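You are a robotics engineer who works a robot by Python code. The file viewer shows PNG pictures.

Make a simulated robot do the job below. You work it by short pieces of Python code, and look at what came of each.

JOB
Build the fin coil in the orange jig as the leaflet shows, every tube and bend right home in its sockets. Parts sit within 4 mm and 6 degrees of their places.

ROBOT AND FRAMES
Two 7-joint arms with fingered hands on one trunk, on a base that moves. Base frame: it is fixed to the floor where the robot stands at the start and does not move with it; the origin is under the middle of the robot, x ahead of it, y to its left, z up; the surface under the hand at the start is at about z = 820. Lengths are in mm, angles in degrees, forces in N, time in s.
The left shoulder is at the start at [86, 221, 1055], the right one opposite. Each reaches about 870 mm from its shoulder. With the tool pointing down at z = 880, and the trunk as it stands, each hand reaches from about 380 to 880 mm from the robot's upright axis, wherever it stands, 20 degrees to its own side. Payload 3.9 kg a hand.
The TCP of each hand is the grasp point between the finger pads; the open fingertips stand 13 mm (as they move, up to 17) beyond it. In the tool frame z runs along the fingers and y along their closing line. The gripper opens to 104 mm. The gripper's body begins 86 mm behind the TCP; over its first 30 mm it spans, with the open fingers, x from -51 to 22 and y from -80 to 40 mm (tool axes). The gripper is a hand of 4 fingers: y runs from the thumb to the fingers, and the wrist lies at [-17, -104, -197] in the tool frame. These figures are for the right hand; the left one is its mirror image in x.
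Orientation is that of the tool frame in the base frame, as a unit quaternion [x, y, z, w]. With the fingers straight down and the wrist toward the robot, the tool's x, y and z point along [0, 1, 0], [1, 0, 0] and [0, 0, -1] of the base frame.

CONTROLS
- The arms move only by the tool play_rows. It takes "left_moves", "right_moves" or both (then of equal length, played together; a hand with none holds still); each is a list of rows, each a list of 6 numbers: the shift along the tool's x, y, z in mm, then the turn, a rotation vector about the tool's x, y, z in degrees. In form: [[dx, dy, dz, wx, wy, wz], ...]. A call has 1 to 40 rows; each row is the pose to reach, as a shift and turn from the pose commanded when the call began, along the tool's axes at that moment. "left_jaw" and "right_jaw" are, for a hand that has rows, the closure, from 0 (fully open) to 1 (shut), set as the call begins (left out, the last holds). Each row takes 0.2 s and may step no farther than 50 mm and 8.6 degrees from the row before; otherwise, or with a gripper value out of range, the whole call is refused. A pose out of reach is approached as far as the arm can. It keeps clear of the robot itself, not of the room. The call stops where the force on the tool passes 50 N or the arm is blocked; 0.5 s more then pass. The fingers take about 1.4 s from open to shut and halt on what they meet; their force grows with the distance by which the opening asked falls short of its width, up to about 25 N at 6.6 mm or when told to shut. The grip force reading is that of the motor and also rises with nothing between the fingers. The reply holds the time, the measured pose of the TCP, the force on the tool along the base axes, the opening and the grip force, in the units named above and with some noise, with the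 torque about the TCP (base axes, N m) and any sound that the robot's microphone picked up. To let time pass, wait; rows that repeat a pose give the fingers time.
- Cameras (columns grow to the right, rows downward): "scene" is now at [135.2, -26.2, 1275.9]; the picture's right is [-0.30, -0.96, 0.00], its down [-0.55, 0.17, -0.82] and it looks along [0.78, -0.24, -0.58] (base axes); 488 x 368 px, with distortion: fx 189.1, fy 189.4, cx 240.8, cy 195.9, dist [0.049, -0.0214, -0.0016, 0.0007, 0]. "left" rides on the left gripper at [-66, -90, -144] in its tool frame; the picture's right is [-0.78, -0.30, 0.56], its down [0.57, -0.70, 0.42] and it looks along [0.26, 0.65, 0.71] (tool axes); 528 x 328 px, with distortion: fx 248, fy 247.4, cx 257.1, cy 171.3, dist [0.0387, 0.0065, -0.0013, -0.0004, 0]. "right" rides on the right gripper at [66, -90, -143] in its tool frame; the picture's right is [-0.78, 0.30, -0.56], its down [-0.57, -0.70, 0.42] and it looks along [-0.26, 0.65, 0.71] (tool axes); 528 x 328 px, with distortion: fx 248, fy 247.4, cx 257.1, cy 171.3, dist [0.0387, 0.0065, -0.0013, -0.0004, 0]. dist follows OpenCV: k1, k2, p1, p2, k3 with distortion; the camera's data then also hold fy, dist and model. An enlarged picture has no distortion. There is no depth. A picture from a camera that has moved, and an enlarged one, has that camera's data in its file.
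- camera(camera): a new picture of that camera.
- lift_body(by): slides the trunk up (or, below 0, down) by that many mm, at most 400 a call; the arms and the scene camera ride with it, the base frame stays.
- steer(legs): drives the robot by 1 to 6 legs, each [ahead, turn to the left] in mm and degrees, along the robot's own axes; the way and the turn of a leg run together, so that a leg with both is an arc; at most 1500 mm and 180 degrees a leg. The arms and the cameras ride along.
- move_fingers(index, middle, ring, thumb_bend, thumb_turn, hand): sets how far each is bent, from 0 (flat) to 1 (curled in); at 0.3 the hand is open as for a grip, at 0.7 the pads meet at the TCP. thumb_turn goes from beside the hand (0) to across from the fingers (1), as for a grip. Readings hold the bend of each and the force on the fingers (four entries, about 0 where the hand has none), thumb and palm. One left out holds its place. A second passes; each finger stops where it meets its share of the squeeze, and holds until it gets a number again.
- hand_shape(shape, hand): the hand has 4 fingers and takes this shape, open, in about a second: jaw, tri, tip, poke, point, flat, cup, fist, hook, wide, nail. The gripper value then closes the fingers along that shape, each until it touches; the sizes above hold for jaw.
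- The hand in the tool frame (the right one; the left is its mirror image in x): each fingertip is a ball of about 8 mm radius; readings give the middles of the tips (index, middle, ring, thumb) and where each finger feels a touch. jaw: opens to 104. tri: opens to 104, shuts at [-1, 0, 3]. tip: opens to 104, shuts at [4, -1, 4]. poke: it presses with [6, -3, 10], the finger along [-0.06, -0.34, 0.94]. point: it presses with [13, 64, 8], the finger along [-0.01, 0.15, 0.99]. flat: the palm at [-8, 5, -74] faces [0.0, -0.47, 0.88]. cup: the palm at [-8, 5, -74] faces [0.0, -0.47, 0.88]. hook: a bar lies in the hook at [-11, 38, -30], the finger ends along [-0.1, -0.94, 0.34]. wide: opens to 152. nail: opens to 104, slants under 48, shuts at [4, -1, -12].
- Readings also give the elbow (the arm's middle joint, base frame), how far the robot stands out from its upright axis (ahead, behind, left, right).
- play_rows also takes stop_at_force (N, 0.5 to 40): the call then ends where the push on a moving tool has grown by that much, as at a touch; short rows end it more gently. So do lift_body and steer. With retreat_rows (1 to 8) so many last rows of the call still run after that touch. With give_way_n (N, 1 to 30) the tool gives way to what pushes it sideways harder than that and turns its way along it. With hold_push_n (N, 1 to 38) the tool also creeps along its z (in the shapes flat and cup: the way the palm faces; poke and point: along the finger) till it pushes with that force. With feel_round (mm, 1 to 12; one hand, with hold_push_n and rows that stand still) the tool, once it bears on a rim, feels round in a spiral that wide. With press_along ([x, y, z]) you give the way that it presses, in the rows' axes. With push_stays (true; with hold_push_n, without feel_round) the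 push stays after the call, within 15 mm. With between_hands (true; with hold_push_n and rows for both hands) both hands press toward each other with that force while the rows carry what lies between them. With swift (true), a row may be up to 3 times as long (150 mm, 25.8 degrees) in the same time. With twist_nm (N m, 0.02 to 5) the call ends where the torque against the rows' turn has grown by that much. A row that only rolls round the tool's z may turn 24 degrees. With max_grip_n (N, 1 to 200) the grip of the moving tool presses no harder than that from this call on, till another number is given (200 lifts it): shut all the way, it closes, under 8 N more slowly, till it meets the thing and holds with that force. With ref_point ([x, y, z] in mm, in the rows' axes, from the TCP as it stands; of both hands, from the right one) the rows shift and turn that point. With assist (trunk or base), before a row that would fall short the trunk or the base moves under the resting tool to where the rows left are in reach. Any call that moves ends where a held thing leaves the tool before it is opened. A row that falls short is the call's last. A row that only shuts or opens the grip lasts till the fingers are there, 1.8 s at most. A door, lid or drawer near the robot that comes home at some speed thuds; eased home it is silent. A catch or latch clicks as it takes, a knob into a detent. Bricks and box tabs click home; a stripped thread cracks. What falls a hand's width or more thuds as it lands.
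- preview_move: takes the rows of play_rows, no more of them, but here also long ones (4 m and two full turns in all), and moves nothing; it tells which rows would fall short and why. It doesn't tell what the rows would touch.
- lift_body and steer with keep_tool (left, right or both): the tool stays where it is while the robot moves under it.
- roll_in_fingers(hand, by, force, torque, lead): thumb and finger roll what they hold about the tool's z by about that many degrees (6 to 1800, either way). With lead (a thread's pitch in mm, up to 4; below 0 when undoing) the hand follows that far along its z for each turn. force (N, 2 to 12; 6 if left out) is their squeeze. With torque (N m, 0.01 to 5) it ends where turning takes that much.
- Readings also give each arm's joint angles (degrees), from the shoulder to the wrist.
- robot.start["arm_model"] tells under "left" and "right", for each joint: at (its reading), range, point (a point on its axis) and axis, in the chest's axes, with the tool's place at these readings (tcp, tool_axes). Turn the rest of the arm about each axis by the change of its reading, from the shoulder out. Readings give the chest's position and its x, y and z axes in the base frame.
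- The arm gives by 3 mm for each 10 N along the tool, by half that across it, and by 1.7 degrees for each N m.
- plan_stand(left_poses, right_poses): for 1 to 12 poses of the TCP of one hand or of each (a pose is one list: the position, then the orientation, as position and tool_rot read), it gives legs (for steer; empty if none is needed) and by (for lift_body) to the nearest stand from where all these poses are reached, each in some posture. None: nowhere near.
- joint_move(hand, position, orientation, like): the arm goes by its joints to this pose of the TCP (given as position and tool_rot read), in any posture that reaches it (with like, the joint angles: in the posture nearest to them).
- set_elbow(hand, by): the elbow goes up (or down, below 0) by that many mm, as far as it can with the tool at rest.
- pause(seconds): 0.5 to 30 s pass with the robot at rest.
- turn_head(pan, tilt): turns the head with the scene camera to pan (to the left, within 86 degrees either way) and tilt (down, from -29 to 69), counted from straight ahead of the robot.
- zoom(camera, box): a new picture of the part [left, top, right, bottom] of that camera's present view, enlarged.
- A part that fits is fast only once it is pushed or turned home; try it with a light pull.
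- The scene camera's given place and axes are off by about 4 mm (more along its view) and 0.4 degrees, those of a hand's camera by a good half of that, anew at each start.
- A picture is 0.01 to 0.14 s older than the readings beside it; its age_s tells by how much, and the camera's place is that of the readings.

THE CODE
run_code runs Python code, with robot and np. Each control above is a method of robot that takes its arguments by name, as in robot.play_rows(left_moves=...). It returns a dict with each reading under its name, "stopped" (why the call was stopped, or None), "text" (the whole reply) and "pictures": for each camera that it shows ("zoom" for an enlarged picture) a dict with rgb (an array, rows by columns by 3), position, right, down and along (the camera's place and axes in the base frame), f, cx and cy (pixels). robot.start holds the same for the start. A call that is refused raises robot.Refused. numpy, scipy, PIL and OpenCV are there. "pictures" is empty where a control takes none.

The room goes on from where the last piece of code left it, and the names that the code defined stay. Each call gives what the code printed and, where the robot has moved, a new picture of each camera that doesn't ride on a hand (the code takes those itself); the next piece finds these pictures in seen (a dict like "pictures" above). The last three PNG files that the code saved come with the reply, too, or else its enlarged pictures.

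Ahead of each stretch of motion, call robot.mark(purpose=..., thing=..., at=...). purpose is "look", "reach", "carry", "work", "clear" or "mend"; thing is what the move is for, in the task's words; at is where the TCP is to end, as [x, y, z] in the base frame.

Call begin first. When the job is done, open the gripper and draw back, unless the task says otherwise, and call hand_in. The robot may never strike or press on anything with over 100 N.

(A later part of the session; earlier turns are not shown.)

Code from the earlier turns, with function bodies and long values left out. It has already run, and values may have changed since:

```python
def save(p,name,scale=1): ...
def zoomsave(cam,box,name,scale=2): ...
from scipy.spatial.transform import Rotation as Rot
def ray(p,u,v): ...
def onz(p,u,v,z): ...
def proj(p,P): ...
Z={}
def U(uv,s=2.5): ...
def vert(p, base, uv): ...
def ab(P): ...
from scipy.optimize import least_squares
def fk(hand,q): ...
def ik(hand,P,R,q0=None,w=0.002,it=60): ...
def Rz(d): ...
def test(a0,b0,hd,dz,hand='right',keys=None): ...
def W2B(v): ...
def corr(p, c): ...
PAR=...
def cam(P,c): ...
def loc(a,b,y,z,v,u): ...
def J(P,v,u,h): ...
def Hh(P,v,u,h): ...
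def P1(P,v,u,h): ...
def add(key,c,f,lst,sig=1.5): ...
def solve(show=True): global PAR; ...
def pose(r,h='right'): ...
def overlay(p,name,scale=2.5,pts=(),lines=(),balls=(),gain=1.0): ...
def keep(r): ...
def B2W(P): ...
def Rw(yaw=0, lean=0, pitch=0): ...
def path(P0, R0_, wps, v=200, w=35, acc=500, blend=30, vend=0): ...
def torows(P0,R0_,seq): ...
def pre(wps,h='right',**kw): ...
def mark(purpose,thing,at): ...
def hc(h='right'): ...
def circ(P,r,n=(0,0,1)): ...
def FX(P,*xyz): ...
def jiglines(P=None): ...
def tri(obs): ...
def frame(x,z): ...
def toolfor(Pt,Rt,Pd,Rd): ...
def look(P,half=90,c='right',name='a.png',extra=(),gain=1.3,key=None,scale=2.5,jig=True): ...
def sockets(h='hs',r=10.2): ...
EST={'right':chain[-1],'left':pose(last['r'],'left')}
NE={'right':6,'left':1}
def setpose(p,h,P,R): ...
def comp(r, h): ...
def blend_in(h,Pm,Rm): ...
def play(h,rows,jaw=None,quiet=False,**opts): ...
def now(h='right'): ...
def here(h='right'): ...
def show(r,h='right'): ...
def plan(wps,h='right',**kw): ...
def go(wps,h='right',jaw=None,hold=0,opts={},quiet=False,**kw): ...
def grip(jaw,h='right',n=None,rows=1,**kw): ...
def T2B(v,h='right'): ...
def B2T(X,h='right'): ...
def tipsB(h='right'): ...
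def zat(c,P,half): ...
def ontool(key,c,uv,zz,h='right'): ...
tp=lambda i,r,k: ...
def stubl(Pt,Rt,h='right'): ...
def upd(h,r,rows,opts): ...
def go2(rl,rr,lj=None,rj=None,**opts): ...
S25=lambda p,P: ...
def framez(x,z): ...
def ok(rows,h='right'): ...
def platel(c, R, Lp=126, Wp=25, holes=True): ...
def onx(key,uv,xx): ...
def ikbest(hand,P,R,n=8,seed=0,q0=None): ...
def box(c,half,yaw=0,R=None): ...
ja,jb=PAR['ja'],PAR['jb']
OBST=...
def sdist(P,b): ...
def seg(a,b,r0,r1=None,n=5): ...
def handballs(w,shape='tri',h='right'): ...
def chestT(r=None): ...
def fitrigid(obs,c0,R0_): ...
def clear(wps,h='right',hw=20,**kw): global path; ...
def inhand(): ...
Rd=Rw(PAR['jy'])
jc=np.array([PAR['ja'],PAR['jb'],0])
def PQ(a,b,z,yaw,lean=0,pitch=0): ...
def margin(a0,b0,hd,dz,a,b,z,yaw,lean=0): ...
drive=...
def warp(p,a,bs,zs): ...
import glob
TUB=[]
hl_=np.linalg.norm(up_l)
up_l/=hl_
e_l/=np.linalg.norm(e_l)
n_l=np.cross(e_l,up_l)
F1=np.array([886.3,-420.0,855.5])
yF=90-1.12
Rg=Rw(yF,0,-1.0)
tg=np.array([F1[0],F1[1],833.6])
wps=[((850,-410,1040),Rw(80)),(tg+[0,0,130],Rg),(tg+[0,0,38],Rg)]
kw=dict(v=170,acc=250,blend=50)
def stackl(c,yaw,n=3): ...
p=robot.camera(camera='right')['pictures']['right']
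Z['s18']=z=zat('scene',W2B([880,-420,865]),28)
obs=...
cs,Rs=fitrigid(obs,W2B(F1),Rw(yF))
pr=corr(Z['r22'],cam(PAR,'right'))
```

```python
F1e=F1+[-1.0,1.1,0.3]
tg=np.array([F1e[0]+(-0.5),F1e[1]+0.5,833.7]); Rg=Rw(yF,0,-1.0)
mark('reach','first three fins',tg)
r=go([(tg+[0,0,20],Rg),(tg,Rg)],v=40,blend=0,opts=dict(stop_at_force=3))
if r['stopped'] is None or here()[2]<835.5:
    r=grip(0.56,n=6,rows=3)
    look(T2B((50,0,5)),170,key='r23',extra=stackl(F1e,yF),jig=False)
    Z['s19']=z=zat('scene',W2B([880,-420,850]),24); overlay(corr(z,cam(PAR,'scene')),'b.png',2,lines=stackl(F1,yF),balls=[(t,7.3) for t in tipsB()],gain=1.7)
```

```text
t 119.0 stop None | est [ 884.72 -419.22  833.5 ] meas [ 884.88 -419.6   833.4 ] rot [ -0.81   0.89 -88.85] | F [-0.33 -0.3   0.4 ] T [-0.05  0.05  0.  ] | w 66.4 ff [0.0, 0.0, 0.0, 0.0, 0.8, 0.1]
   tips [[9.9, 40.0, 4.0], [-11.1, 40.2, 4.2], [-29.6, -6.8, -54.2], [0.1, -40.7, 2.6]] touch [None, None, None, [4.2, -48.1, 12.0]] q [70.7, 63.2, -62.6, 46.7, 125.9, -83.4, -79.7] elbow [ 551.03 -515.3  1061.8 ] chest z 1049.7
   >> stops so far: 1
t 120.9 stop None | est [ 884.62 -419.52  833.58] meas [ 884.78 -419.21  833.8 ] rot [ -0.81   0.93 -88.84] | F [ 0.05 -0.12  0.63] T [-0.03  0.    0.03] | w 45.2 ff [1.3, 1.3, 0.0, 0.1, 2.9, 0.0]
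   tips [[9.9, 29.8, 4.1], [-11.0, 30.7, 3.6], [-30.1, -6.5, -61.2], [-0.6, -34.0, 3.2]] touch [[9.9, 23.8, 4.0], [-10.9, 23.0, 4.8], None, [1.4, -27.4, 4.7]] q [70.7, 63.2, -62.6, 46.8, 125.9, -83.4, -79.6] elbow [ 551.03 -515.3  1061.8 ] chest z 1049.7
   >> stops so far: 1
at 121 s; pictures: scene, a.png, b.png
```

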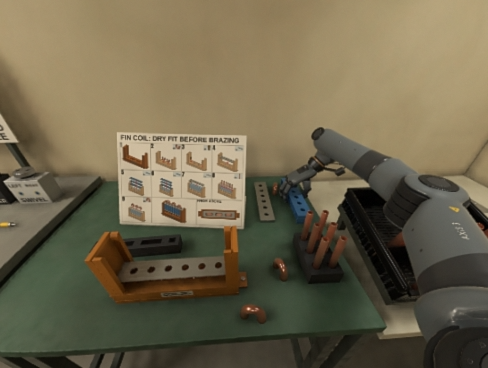

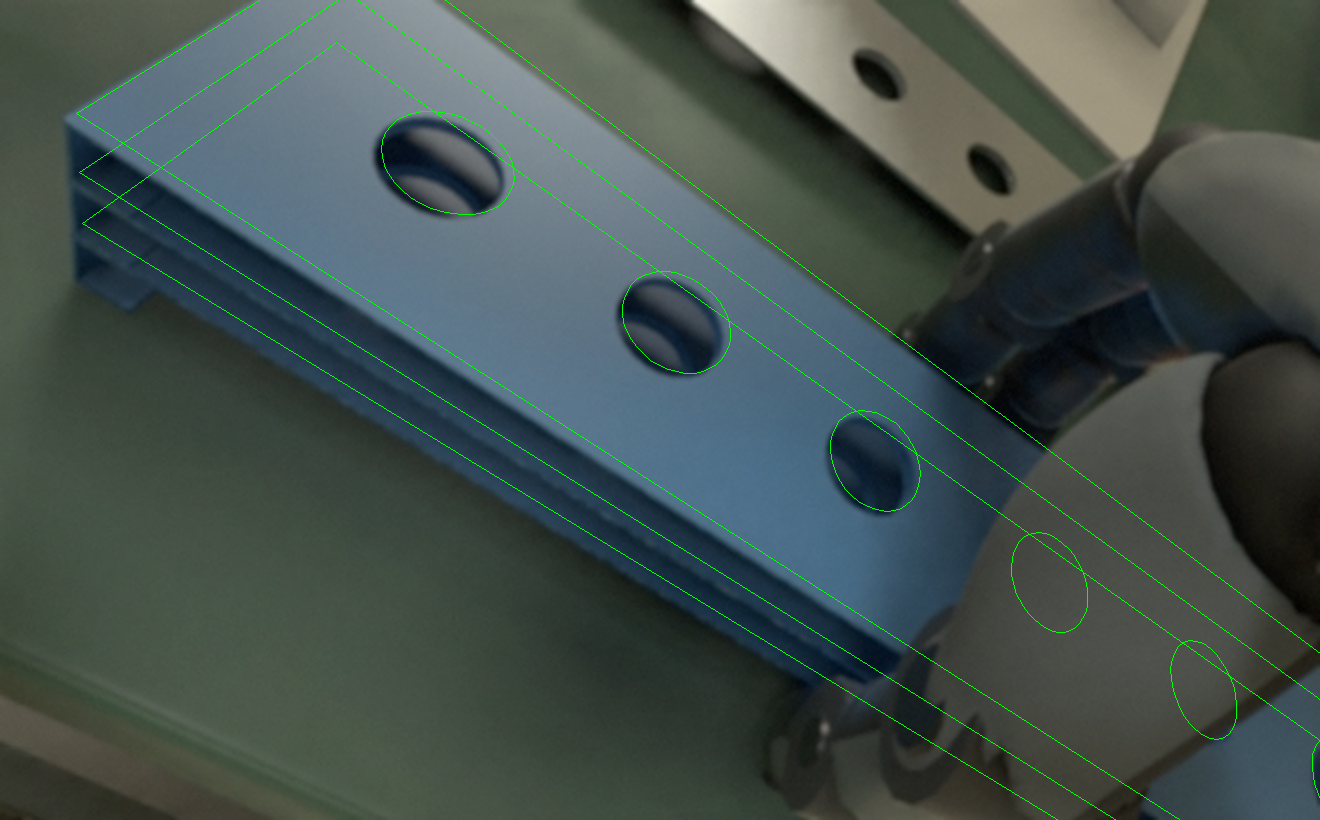

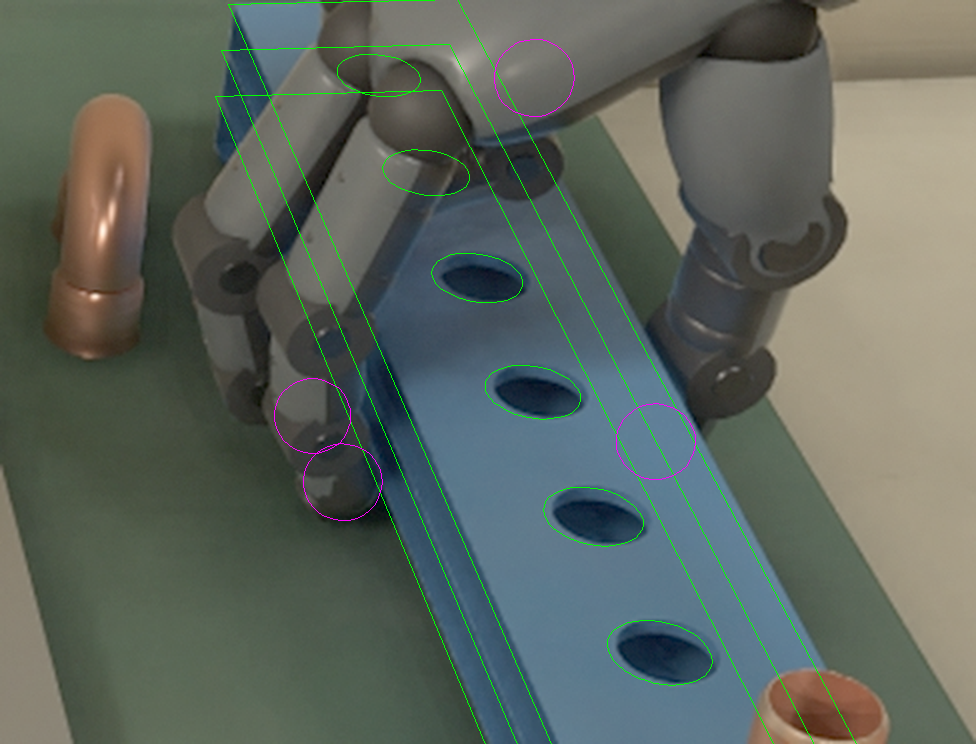

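```python
c=here(); Rn=now()[1]
mark('carry','first three fins',(567,-42,905))
rows=[[0]*6]*2+plan([(c+[0,0,20],Rn)],v=35,acc=80); rows+=[rows[-1]]*2
r=play('right',rows,jaw=0.595,max_grip_n=5.5)
PtP=np.array([0,-1.5,-22.]); RtP=Rn.T@Rw(yF)
def packl():
    c_,R_=inhand(); return platel(c_,R_)+platel(c_+R_[:,2]*23.1,R_,holes=False)
look(T2B((60,0,-5)),180,key='r24',extra=packl(),jig=False);
```

```text
t 123.0 stop None | est [ 884.43 -419.18  854.14] meas [ 883.78 -418.25  854.5 ] rot [ -0.82   0.98 -88.82] | F [-0.05  0.28 -0.72] T [0.   0.02 0.02] | w 45.9 ff [2.7, 2.6, 0.1, 0.0, 5.0, 0.0]
   tips [[8.9, 29.9, 4.2], [-11.0, 30.7, 3.6], [-29.4, -5.9, -63.8], [-0.1, -33.3, 2.9]] touch [[9.9, 23.8, 2.9], [-11.3, 22.8, 5.1], None, [0.0, -27.1, 2.9]] q [72.1, 64.1, -61.9, 47.5, 125.5, -85.0, -78.1] elbow [ 545.39 -516.68 1070.1 ] chest z 1049.6
   >> stops so far: 1
at 123 s; pictures: scene, a.png
```

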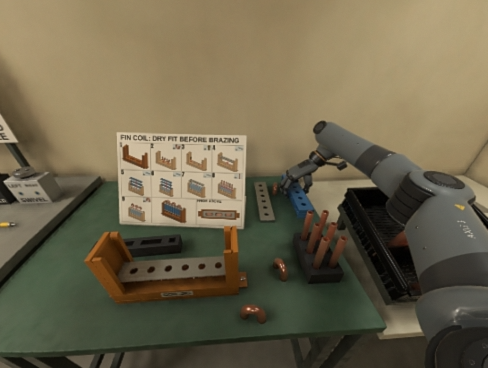

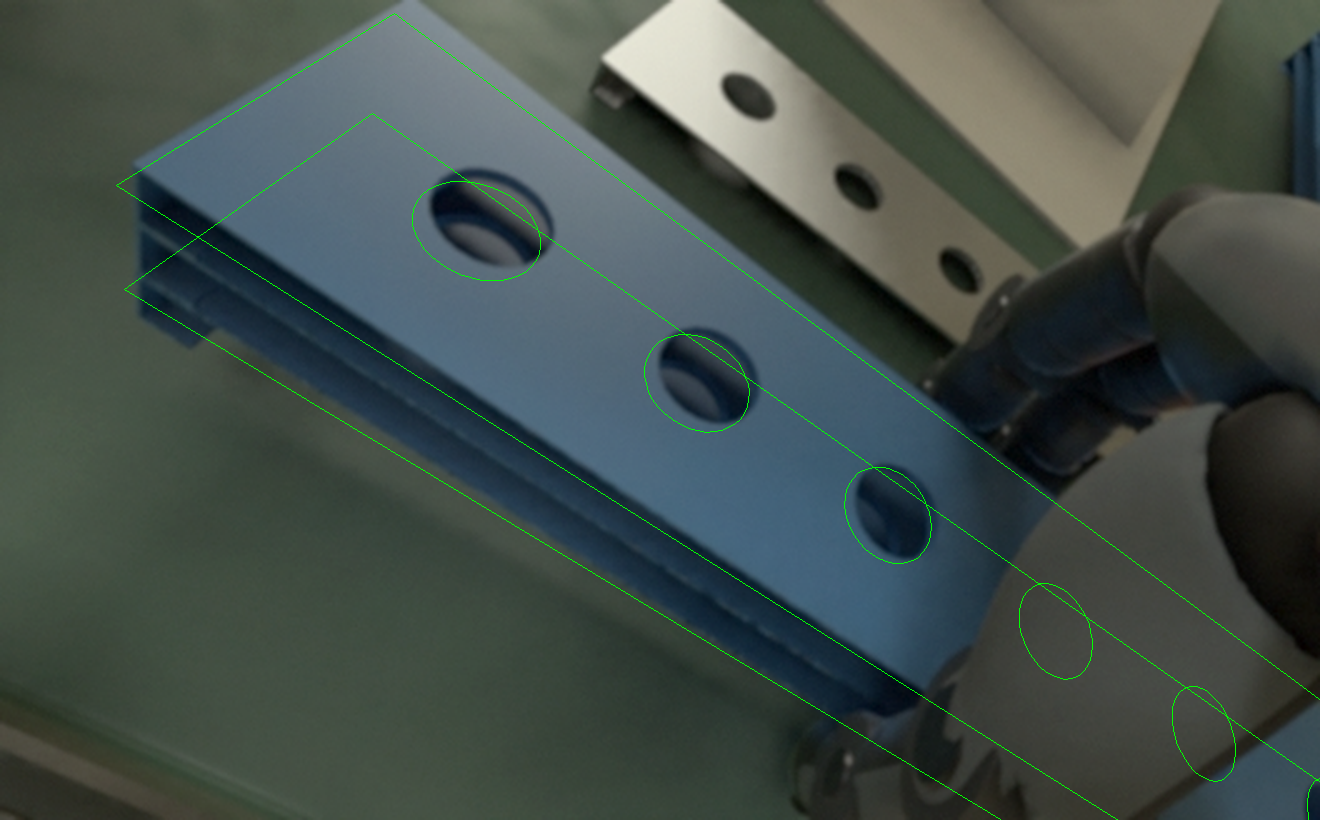

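```python
obs=[('r24','right',uv,pt) for uv,pt in (((133,163),(126,-25,0)),((491,217),(95,0,0)),((709,376),(57,0,0)),((896,512),(19,0,0)),((139,315),(126,-25,34.7)),((900,385),(27,25,0)),((860,650),(3,-25,0)))][:5]
cs,Rs=fitrigid(obs,*inhand()); print(B2T(cs),Rot.from_matrix((now()[1]@RtP).T@Rs).as_rotvec(degrees=True))
Z['s20']=z=zat('scene',W2B([880,-420,870]),40); overlay(corr(z,cam(PAR,'scene')),'b.png',2,lines=platel(cs,Rs),gain=1.5)
PtP=B2T(cs); RtP=now()[1].T@Rs
heldP=np.array([PtP+[x,y,z] for x in np.linspace(-124,124,21) for y,z in ((-23,2),(23,2),(-23,32.7),(23,32.7))],float); held=(heldP,np.full(len(heldP),2.))
c=here(); hv=toolfor(PtP,RtP,J(PAR,0,0,'H2+34.7+6'),Rd)
def lvl(p,yaw): return toolfor(PtP,RtP,W2B(p),Rw(yaw))
wps=[lvl((870,-418,1040),yF-3),lvl((720,-300,1045),50),lvl((600,-90,1040),8),lvl((PAR['ja'],PAR['jb'],1036),0),hv]
kw=dict(v=150,w=32,acc=150,blend=[60,80,40,10])
clear(wps,hw=32,held=held,skip=('finstack',),lim=12,**kw)
```

```text
rms px 0.7588473366616552
[ -0.44  -1.79 -23.46] [0.48 0.17 1.28]
27 rows; near: {('wallL', 'held'): (5.6, 26), ('wallR', 'held'): (5.7, 26), ('rail11', 'held'): (7.5, 26), ('rail1-1', 'held'): (5.2, 26), ('rail-11', 'held'): (6.7, 26), ('rail-1-1', 'held'): (7.8, 26)} | end q [ 106.   47.  -72.  132.   79. -101.  118.]
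at 123 s; pictures: scene, b.png
```

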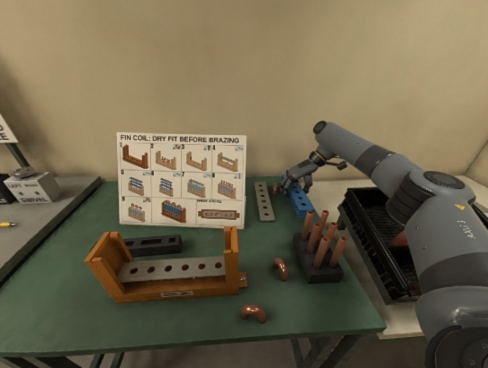

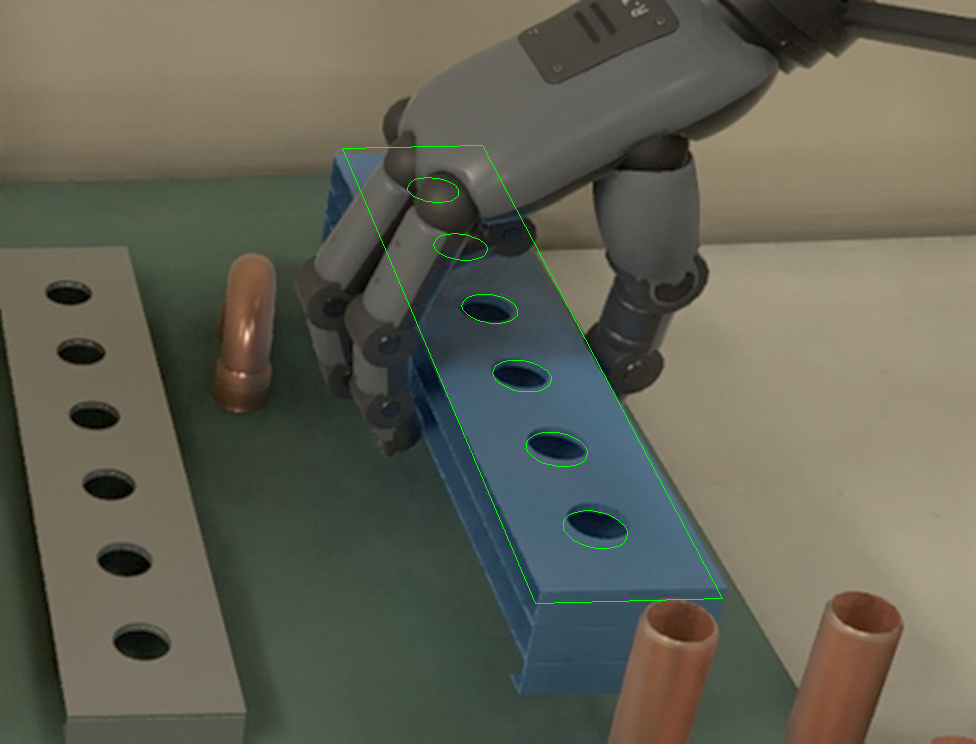

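```python
o2=[('s20','scene',(1.25*u,1.25*v),pt) for (u,v),pt in (((538,591),(126,25,0)),((726,586),(126,-25,0)),((334,157),(-126,25,0)),((596,524),(95,0,0)),((557,446),(57,0,0)),((522,375),(19,0,0)))]
cs,Rs=fitrigid(obs+o2,*inhand()); PtP=B2T(cs); RtP=now()[1].T@Rs; print(PtP,Rot.from_matrix(RtP).as_rotvec(degrees=True))
hv=toolfor(PtP,RtP,J(PAR,0,0,'H2+34.7+7'),Rd)
wps=[lvl((870,-418,1040),yF-3),lvl((720,-300,1045),50),lvl((600,-90,1040),8),lvl((PAR['ja'],PAR['jb'],1036),0),hv]
if ok(plan(wps,**kw)):
    r=go(wps,**kw)
    look(T2B((60,0,5)),190,key='r25',extra=packl()); look(J(PAR,0,0,'H2'),95,c='scene',key='s21',name='b.png',extra=packl())
```

```text
rms px 2.7387806359267066
[ -1.12  -1.23 -22.6 ] [0.69 1.5  0.51]
!! off estimate [ 1.07  1.4  -2.72] [-0.15 -0.24 -0.16]
t 129.0 stop None | est [569.44 -40.33 993.06] meas [569.37 -40.19 994.2 ] rot [-0.93 -1.58 -0.38] | F [ 0.    0.73 -1.6 ] T [ 0.02 -0.01 -0.01] | w 45.7 ff [2.6, 2.8, 0.0, 0.0, 5.5, 0.0]
   tips [[8.9, 29.9, 4.2], [-11.0, 30.7, 3.6], [-29.4, -5.9, -63.8], [-0.1, -33.3, 2.9]] touch [[9.1, 24.2, 4.7], [-10.7, 23.5, 3.5], None, [-0.1, -26.3, 3.8]] q [111.0, 47.2, -75.9, 130.8, 83.0, -98.6, 117.9] elbow [ 554.88 -392.65 1210.3 ] chest z 1050.0
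   >> stops so far: 1
at 129 s; pictures: scene, a.png, b.png
```

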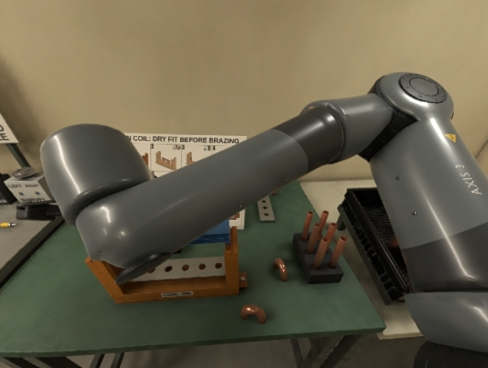

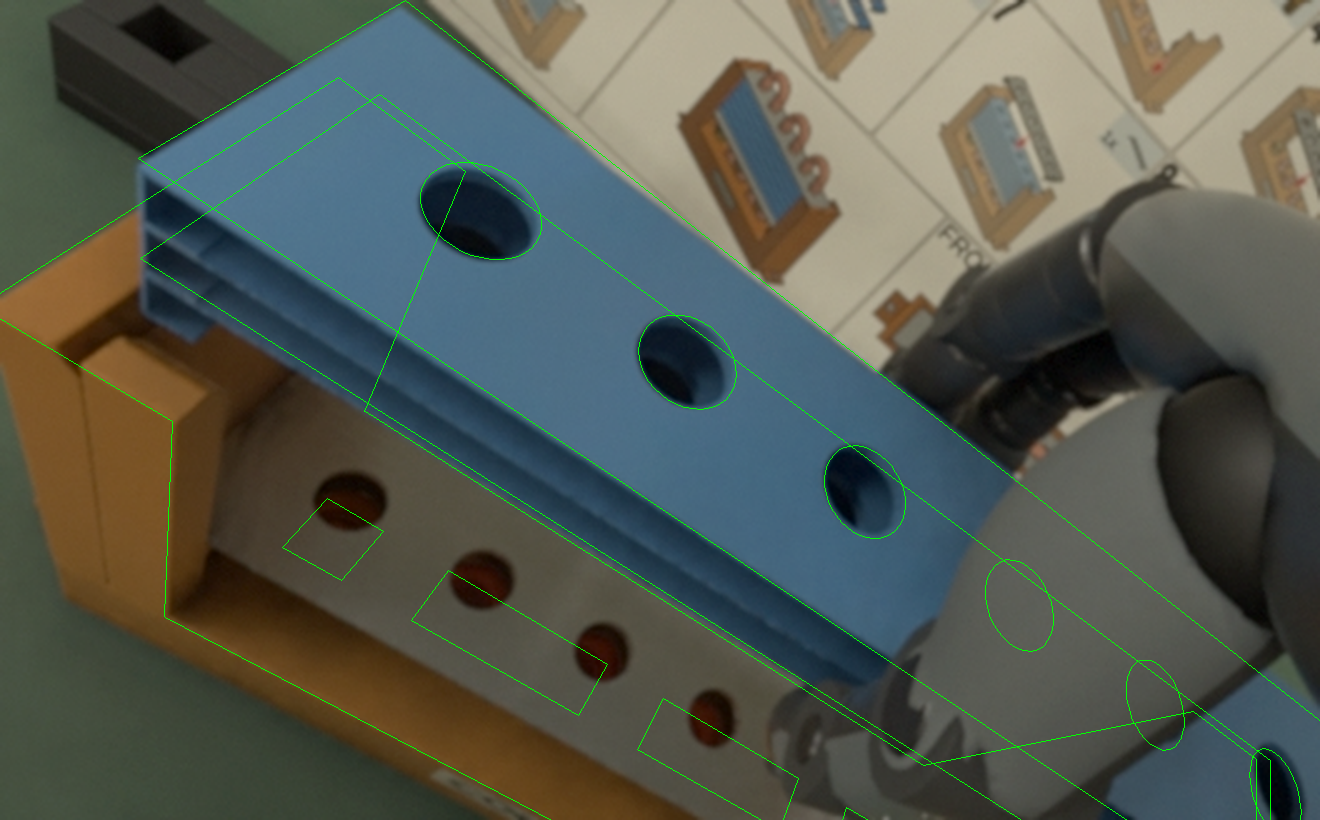

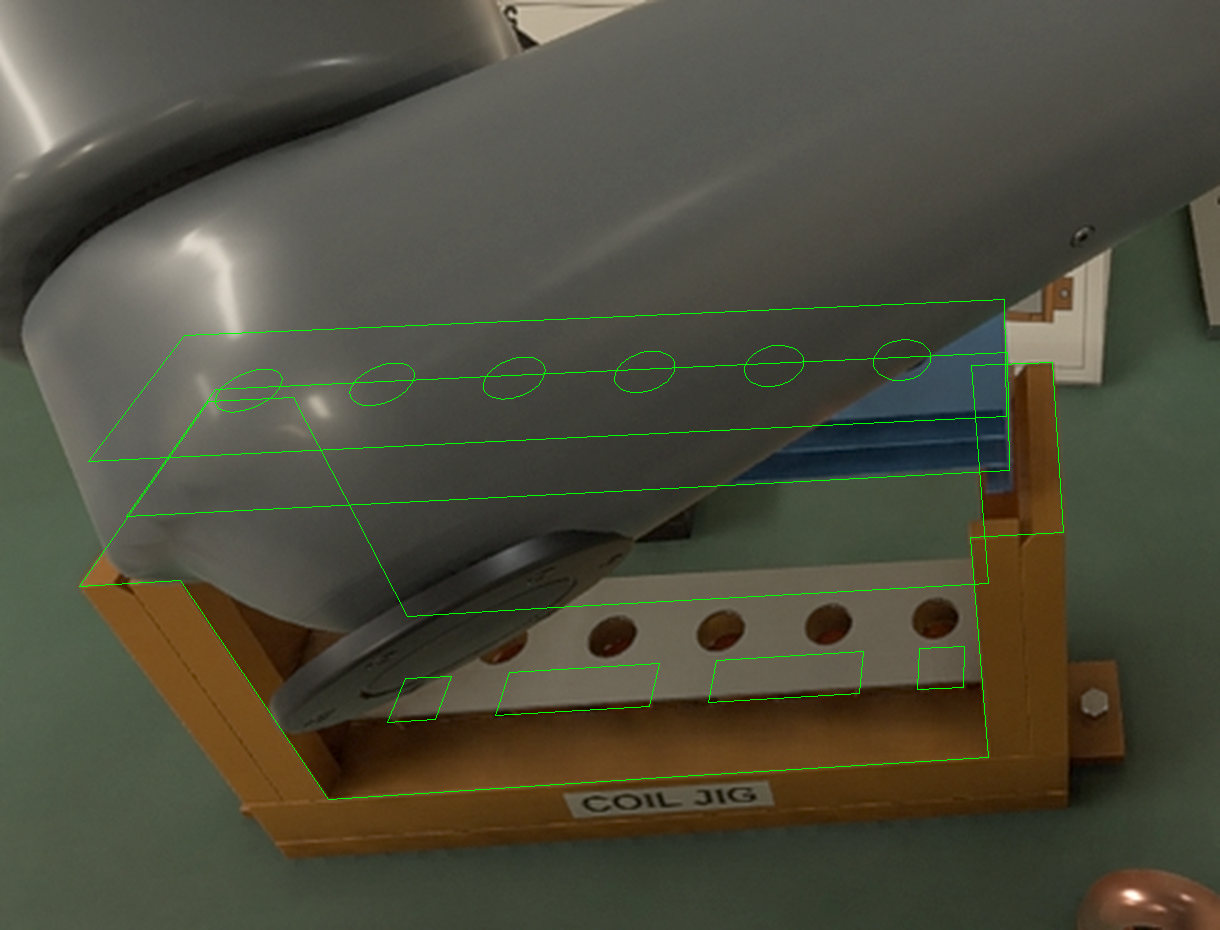

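```python
def handfix(key,pts,h='right',sig=(1.2,.15)):
    # refine the tool pose from known points seen in a hand picture
    P,R=now(h)
    def mk(x): return P+x[:3],Rot.from_rotvec(x[3:],degrees=True).as_matrix()@R
    def res(x):
        q=corr(setpose(Z[key],h,*mk(x)),cam(PAR,h)); return np.r_[np.concatenate([(proj(q,X)[0]-U(uv))*2.5/2 for uv,X in pts]),x[:3]/sig[0],x[3:]/sig[1]]
    s=least_squares(res,np.zeros(6)); print('hand shift',B2W(s.x[:3]),s.x[3:],'rms',np.sqrt((s.fun[:-6]**2).mean())*2)
    Z[key]=setpose(Z[key],h,*mk(s.x)); EST[h]=(EST[h][0]+s.x[:3],mk(s.x)[1]); NE[h]=4
hole=lambda k,z=889.1,off=(0,.7): J(PAR,off[0],38*(2.5-k)+off[1],z-PAR['zt'])
handfix('r25',[((174,424),J(PAR,'-W','ri','H2')),((77,365),J(PAR,'-W','wi','H2')),((165,618),J(PAR,'-W','ri','H1'))]+[(uv,hole(k)) for k,uv in enumerate(((350,500),(482,579),(602,651),(711,717)))])
obs=[('r25','right',uv,pt) for uv,pt in (((137,163),(126,-25,0)),((403,6),(126,25,0)),((481,212),(95,0,0)),((687,363),(57,0,0)),((866,492),(19,0,0)),((141,312),(126,-25,34.7)),((1277,795),(-95,0,0)))]+[('s21','scene',(1007,409),(-126,-25,0)),('s21','scene',(1009,491),(-126,-25,34.7))]
cs,Rs=fitrigid(obs,*inhand()); PtP=B2T(cs); RtP=now()[1].T@Rs; print(PtP,Rot.from_matrix(RtP).as_rotvec(degrees=True))
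print('pack rel jig',B2W(cs)-jc,Rot.from_matrix(Rd.T@Rs).as_rotvec(degrees=True))
w1=toolfor(PtP,RtP,J(PAR,0,0,'H2+34.7+2'),Rd); w2=toolfor(PtP,RtP,W2B(jc+[0,0,889.1+34.7-1]),Rd); print(w1[0],w2[0])
clear([w1,w2],hw=32,lim=8,v=40,blend=0)
```

```text
hand shift [-0.44 -0.21  1.39] [-0.    0.02 -0.03] rms 1.1546270030460974
rms px 2.1235479272593114
[ -1.09  -1.35 -22.63] [1.71 0.89 0.47]
pack rel jig [   0.48    1.11 1017.07] [ 0.79 -0.69  0.11]
[568.82 -41.38 991.94] [568.82 -41.38 900.21]
13 rows; near: {} | end q [104.  43. -88. 135.  68. -94. 127.]
at 129 s; pictures: scene
```

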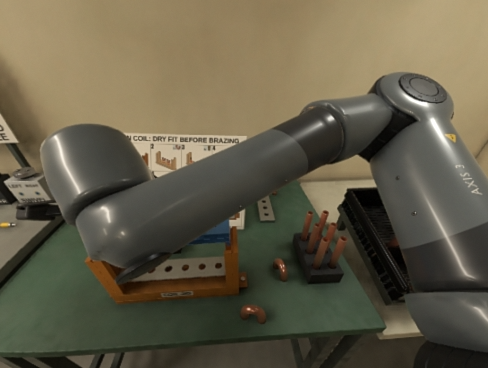

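```python
mark('carry','first three fins',w2[0])
r=go([w1,w2],v=40,w=6,blend=0,opts=dict(stop_at_force=3))
look(T2B((60,0,5)),190,key='r26',extra=packl()); look(J(PAR,0,0,100),95,c='scene',key='s22',name='b.png',extra=packl());
```

```text
t 133.3 stop None | est [568.92 -41.54 900.4 ] meas [568.98 -41.75 900.8 ] rot [-1.59 -0.94 -0.42] | F [0.94 0.37 0.6 ] T [0.03 0.03 0.03] | w 45.4 ff [2.8, 2.7, 0.0, 0.1, 5.2, 0.0]
   tips [[9.1, 29.1, 4.7], [-11.1, 29.4, 3.9], [-29.4, -5.9, -63.8], [0.8, -32.6, 3.1]] touch [[10.4, 24.0, 2.8], [-11.4, 22.8, 2.5], None, [1.5, -26.9, 2.1]] q [104.4, 43.5, -87.1, 134.7, 68.8, -94.2, 126.1] elbow [ 569.82 -379.29 1169.4 ] chest z 1049.7
   >> stops so far: 1
at 133 s; pictures: scene, a.png, b.png
```

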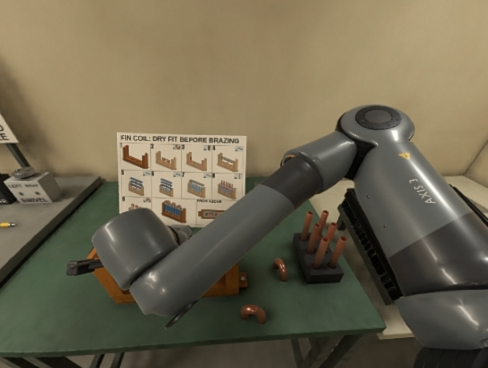

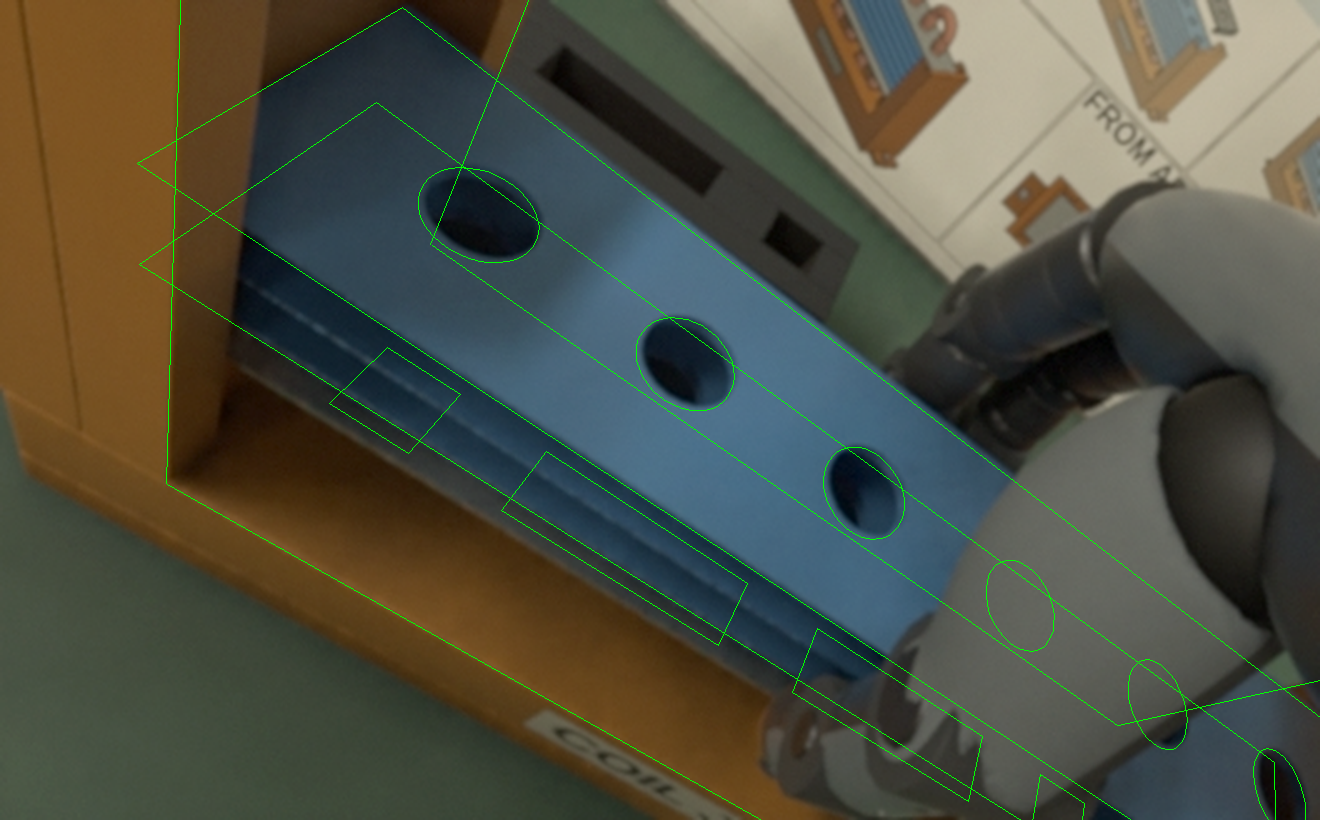

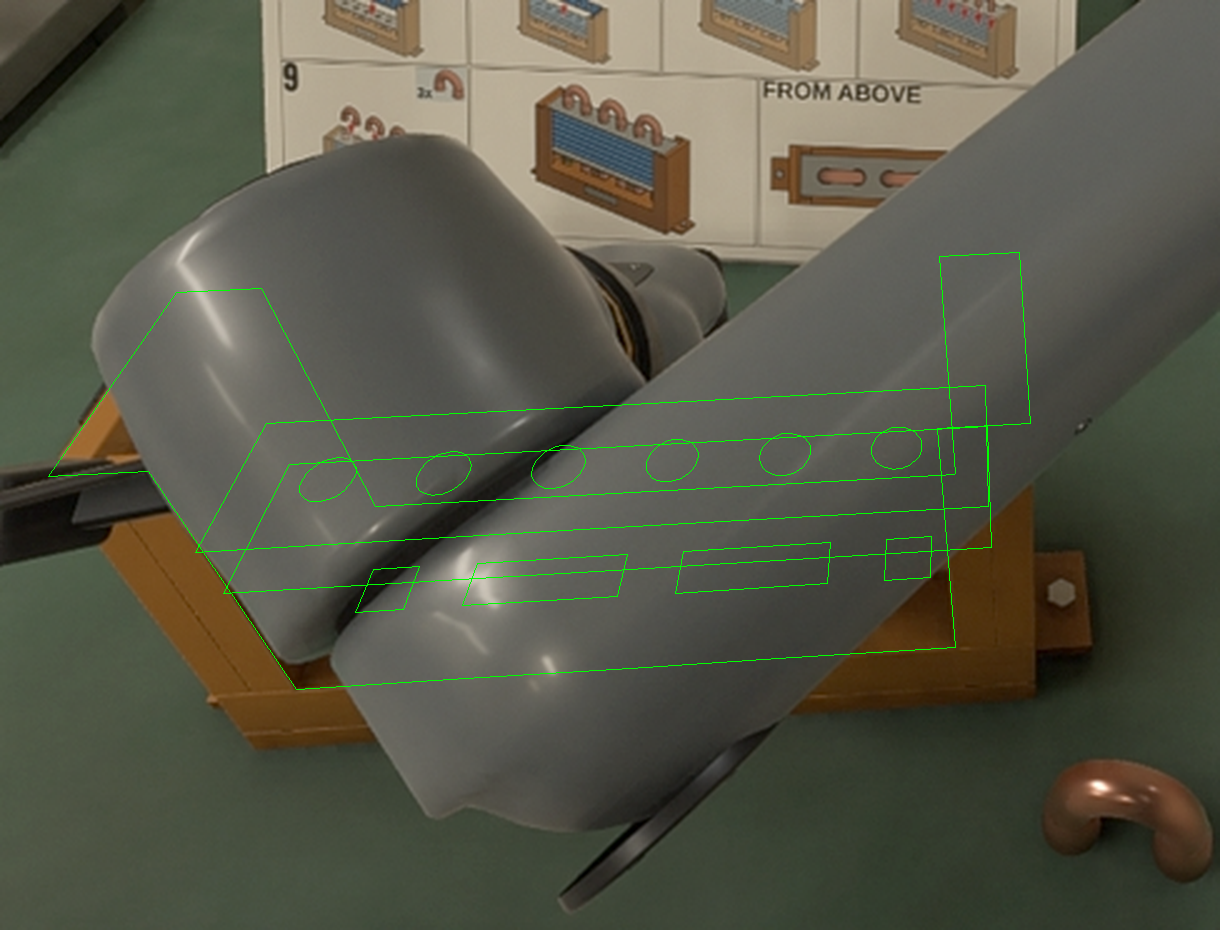

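```python
c=here(); Rn=now()[1]
mark('clear','first three fins',(640,-230,1060))
r=grip(0.38)
wr=[((c[0],c[1],1000),Rw(0)),((660,-300,1065),Rw(5,-5))]; kw=dict(v=190,acc=300,blend=45)
if clear(wr,hw=40,**kw): r=go(wr,**kw)
pr=corr(Z['r22'],cam(PAR,'right')); print('prop foot',B2W(onz(pr,*U((1140,58)),822)),B2W(onz(pr,*U((1082,0)),822)),'base edge',B2W(onz(pr,*U((905,0)),822)),B2W(onz(pr,*U((1075,160)),822)),B2W(onz(pr,*U((1197,0)),822)))
pr=corr(Z['r24'],cam(PAR,'right')); print('prop foot',B2W(onz(pr,*U((1130,148)),822)),B2W(onz(pr,*U((985,0)),822)),'stack2 left foot',B2W(onz(pr,*U((1283,63)),821)))
ex=platel(W2B(jc+[0,0,923.8]),Rd); look(J(PAR,0,0,100),95,c='scene',key='s23',name='b.png',extra=ex,gain=1.5);
```

```text
t 134.8 stop None | est [568.92 -41.63 900.37] meas [568.89 -41.78 900.5 ] rot [-1.54 -1.02 -0.4 ] | F [ 0.05 -0.25  0.44] T [-0.02  0.03 -0.05] | w 64.6 ff [0.0, 0.0, 0.0, 0.0, 0.0, 0.0]
   tips [[10.2, 38.7, 3.9], [-11.0, 40.1, 4.3], [-29.4, -6.7, -55.1], [1.2, -41.1, 3.0]] touch None q [104.4, 43.5, -87.1, 134.7, 68.8, -94.3, 126.1] elbow [ 569.82 -379.29 1169.4 ] chest z 1049.6
   >> stops so far: 1
13 rows; near: {} | end q [ 98. 109. -64. 142.  95. -77.  69.]
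t 138.0 stop None | est [ 659.5  -300.25 1064.8 ] meas [ 658.38 -300.19 1065.1 ] rot [ 0.23  4.92 -5.14] | F [ 0.18  0.47 -0.2 ] T [ 0.02 -0.04 -0.01] | w 64.7 ff [0.1, 0.1, 0.0, 0.1, 0.1, 0.0]
   tips [[10.6, 39.9, 3.7], [-11.0, 40.1, 4.3], [-29.7, -7.1, -53.6], [-0.1, -41.5, 3.6]] touch None q [62.2, 108.4, -26.3, 140.0, 97.2, -78.0, 68.2] elbow [ 372.61 -632.41 1165.3 ] chest z 1049.5
   >> stops so far: 1
prop foot [ 933.35 -147.84  822.  ] [ 900.1  -143.27  822.  ] base edge [ 839.62 -223.57  822.  ] [ 918.27 -233.35  822.  ] [955.46 -69.76 822.  ]
prop foot [ 933.21 -150.36  822.  ] [ 849.15 -137.91  822.  ] stack2 left foot [1029.05   70.31  821.  ]
at 138 s; pictures: scene, b.png
```

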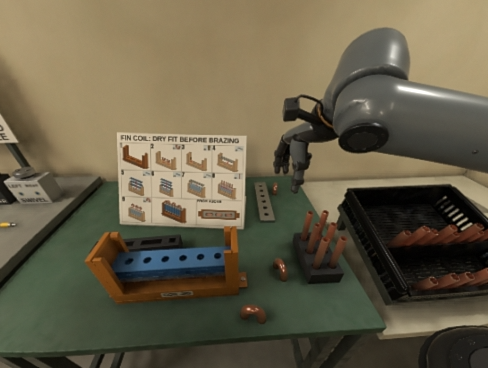

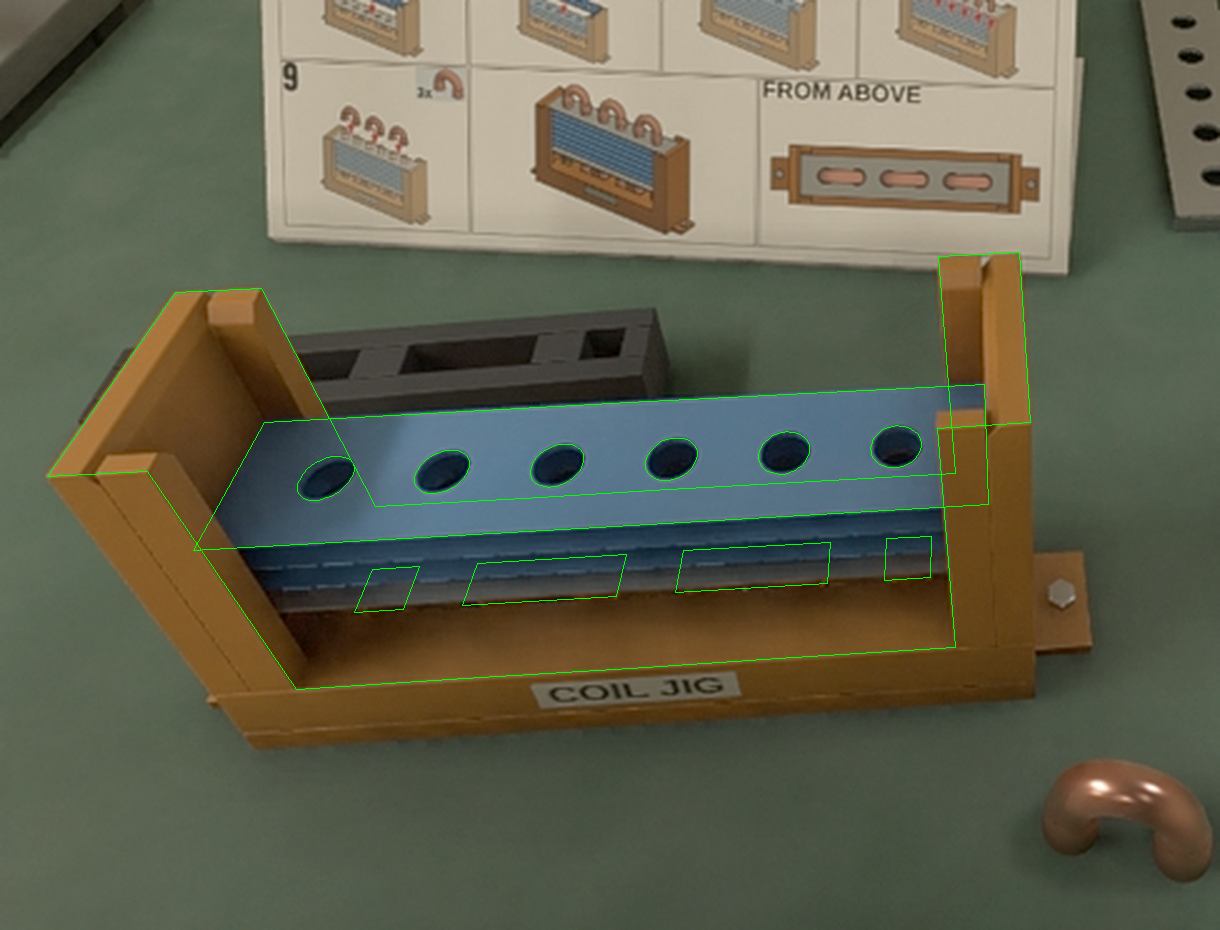

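```python
f=[x for x in sorted(glob.glob('pics/*right*.png'))]; 
pp=dict(Z['r22']); pp.update(f=248.,fy=247.4,cx=257.1,cy=171.3,dist=np.array([0.0387,0.0065,-0.0013,-0.0004,0])); pp=corr(pp,cam(PAR,'right'))
nrm=W2B(e_l); X0=W2B([933.3,-149,822])
for uv in ((615,210),(650,150),(682,100),(715,48),(742,2)):
    o,d=ray(pp,uv[0]/2,uv[1]/2); print(B2W(o+d*((X0-o)@nrm)/(d@nrm)))
mark('reach','second three fins',(1049,-166,836))
r=drive([[0,14]])
r=keep(robot.hand_shape(shape='tip',hand='right')); show(r)
```

```text
[ 933.58 -149.04  820.84]
[ 917.93 -146.97  872.02]
[ 908.5  -145.73  908.36]
[ 900.12 -144.62  940.08]
[ 892.88 -143.67  963.35]
t 139.6 stop None | est [ 673.35 -175.49 1064.84] meas [ 672.74 -174.99 1064.7 ] rot [  0.8    4.82 -19.22] | F [-0.44 -0.64 -0.1 ] T [-0.02  0.02 -0.01] | w 64.7 ff [0.0, 0.1, 0.0, 0.1, 0.0, 0.1]
   tips [[10.6, 39.9, 3.7], [-11.0, 40.1, 4.3], [-29.7, -7.1, -53.6], [-0.1, -41.5, 3.6]] touch None q [62.3, 107.9, -26.3, 139.9, 97.0, -78.4, 68.5] elbow [ 483.19 -564.35 1162.6 ] chest z 1049.5
   >> stops so far: 1
robot [ 165.1  -176.52    0.  ] 27.55 chest [ 160.85 -179.48 1049.5 ]
t 140.5 stop None | est [ 673.35 -175.49 1064.84] meas [ 672.96 -175.04 1064.6 ] rot [  0.8    4.82 -19.22] | F [-0.04 -0.22  1.4 ] T [-0.   -0.02  0.02] | w 101.3 ff [0.1, 0.0, 0.1, 0.0, 0.0, 0.1]
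   tips [[11.8, 54.2, 3.6], [-11.8, -2.5, -43.7], [-29.7, -7.1, -53.6], [0.0, -58.8, 1.2]] touch None q [62.3, 107.9, -26.3, 139.9, 97.0, -78.4, 68.5] elbow [ 483.19 -564.35 1162.6 ] chest z 1049.5
   >> stops so far: 1
at 140 s; pictures: scene
```

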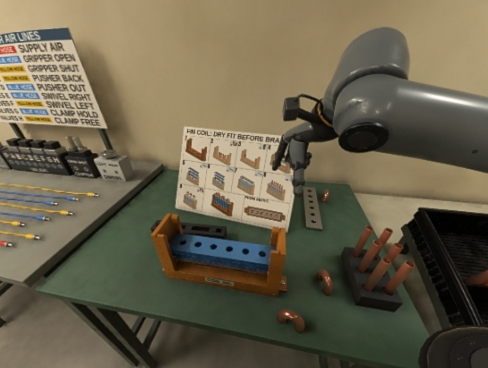

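```python
_hb=handballs
def handballs(w,shape='tri',h='right'):
    P,r,nm=_hb(w,'tri' if shape=='tip' else shape,h)
    if shape=='tip':
        k=[i for i,n in enumerate(nm) if n!='middle']; B=seg((-12,-2.5,-44),(-12,14,-31),8,10,3)+seg((-12,14,-31),(-11,34,-38),10,10.5,3)+seg((-11,34,-38),(-11,30,-80),11,11,3)
        P=np.vstack([P[k],[b[0] for b in B]]); r=np.r_[r[k],[b[1] for b in B]]; nm=[nm[i] for i in k]+['middle']*len(B)
    return P,r,nm
OBST.pop('finstack',None); OBST['stack2']=box((1051,-54.5,838),(25,126,17.5),-1); OBST['prop']=box((870,-5,880),(45,140,60),-7.5); OBST['coil']=box((ja,jb,900),(25,126,24))
Rl=Rw(-1,-22,0); G2=np.array([5,0,3.2])
def at2(p,R=None): R=Rl if R is None else R; return (np.array(p,float)-B2W(R@G2),R)
wps=[((740,-310,1050),Rw(8,-10)),((960,-320,965),Rw(2,-20)),at2((1047,-235,895)),at2((1049,-172,878))]
kw=dict(v=150,acc=220,blend=[60,60,30])
clear(wps+[at2((1049.5,-172,830.6))],hw=37,shape='tip',lim=15,**dict(kw,blend=[60,60,30,0]))
```

```text
24 rows; near: {('leaflet', 'cam'): (11.8, 16), ('wall', 'index'): (6.5, 23), ('leaflet', 'forearm'): (0.4, 20), ('stack2', 'thumb'): (2.9, 23), ('stack2', 'index'): (4.4, 21), ('tubes', 'forearm'): (-0.6, 23), ('table', 'thumb'): (0.3, 23), ('table', 'index'): (2.8, 23), ('stack2', 'middle'): (10.1, 23)} | end q [ 62.  58. -57.  58.  70. -46.  51.]
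at 140 s; pictures: scene
```

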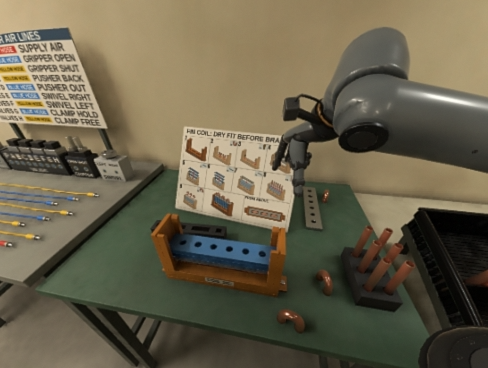

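```python
for ln,yw_ in ((-28,0),(-30,2)):
    Rl=Rw(yw_,ln,0)
    wps=[((740,-310,1050),Rw(8,-10)),((960,-330,965),Rw(2,-22)),at2((1047,-250,900)),at2((1049,-172,880))]
    clear(wps+[at2((1049.5,-172,830.6)),at2((1052,-190,845)),at2((1054,-380,845)),at2((1054,-381,830.6))],hw=37,shape='tip',lim=22,skip=('stack2','table'),**dict(kw,blend=[60,60,30,0,0,0,0]))
```

```text
33 rows; near: {('wall', 'index'): (1.8, 31), ('wall', 'middle'): (12.0, 30), ('wall', 'ring'): (16.0, 30), ('leaflet', 'forearm'): (19.4, 21), ('tubes', 'forearm'): (3.2, 23), ('wall', 'palm'): (17.0, 30), ('plate2', 'thumb'): (2.5, 27), ('bend3', 'thumb'): (7.7, 28), ('crate', 'forearm'): (21.5, 32)} | end q [ 55.  68. -44.  41. 101. -49.  10.]
33 rows; near: {('wall', 'index'): (1.5, 32), ('wall', 'ring'): (13.4, 32), ('wall', 'palm'): (14.2, 30), ('wall', 'middle'): (10.8, 30), ('tubes', 'forearm'): (1.7, 23), ('plate2', 'thumb'): (2.3, 27), ('bend3', 'thumb'): (7.4, 28), ('crate', 'forearm'): (20.5, 32)} | end q [ 58.  64. -42.  32. 104. -53.   2.]
at 140 s; pictures: scene
```

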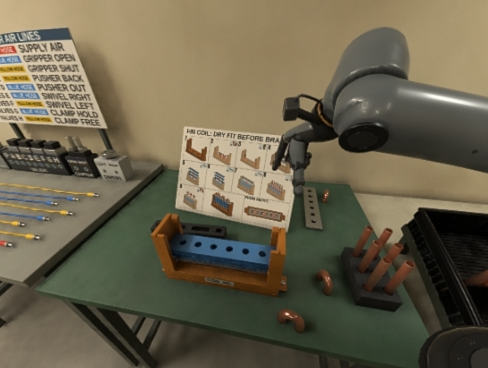

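```python
def lift(by):
    c0=chestT()[0]; r=keep(robot.lift_body(by=by)); d=chestT()[0]-c0
    for h in ('left','right'): EST[h]=(EST[h][0]+[0,0,d[2]],EST[h][1]); blend_in(h,*pose(r,h))
    show(r); return r
r=lift(50)
Rl=Rw(0,-28,0)
wps=[((750,-310,1075),Rw(8,-10)),((960,-330,970),Rw(2,-22)),at2((1045,-250,902)),at2((1048,-174,882))]
if clear(wps,hw=37,shape='tip',lim=22,**kw):
    mark('reach','second three fins',wps[-1][0])
    r=go(wps,jaw=0.43,**kw)
    F2=np.array([1051,-54.5,855.5])
    z=zat('right',T2B((25,0,20)),150); Z['r27']=z; overlay(corr(z,cam(PAR,'right')),'a.png',lines=stackl(F2,-1),balls=[(t,7.3) for t in tipsB()],gain=1.5)
```

```text
t 141.7 stop None | est [ 673.25 -175.46 1113.53] meas [ 672.94 -175.35 1113.8 ] rot [  0.78   4.8  -19.26] | F [-0.54 -0.67  0.5 ] T [0.   0.   0.01] | w 101.3 ff [0.0, 0.1, 0.1, 0.1, 0.1, 0.0]
   tips [[11.8, 54.2, 3.6], [-11.0, -3.2, -46.3], [-29.7, -7.1, -53.6], [0.5, -60.3, 1.2]] touch None q [64.3, 108.1, -28.1, 140.0, 97.1, -78.4, 68.5] elbow [ 484.74 -562.46 1215.2 ] chest z 1098.1
   >> stops so far: 1
24 rows; near: {('wall', 'index'): (7.8, 23), ('wall', 'middle'): (18.0, 23), ('leaflet', 'forearm'): (16.8, 23), ('stack2', 'thumb'): (19.4, 23), ('stack2', 'index'): (21.8, 23)} | end q [ 62.  61. -59.  59.  80. -40.  49.]
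t 147.0 stop None | est [1047.72 -179.26  882.94] meas [1047.97 -178.49  883.6 ] rot [-0.   27.98 -0.02] | F [-0.13 -0.66  0.6 ] T [-0.   -0.03  0.  ] | w 59.4 ff [0.0, 0.0, 0.0, 0.1, 0.1, 0.0]
   tips [[9.8, 35.7, 4.3], [-10.9, -3.9, -45.3], [-29.7, -7.1, -53.6], [-0.2, -38.0, 2.8]] touch None q [62.0, 60.6, -58.7, 58.8, 79.1, -41.0, 48.6] elbow [ 617.01 -413.26 1071.  ] chest z 1097.1
   >> stops so far: 1
at 147 s; pictures: scene, a.png
```

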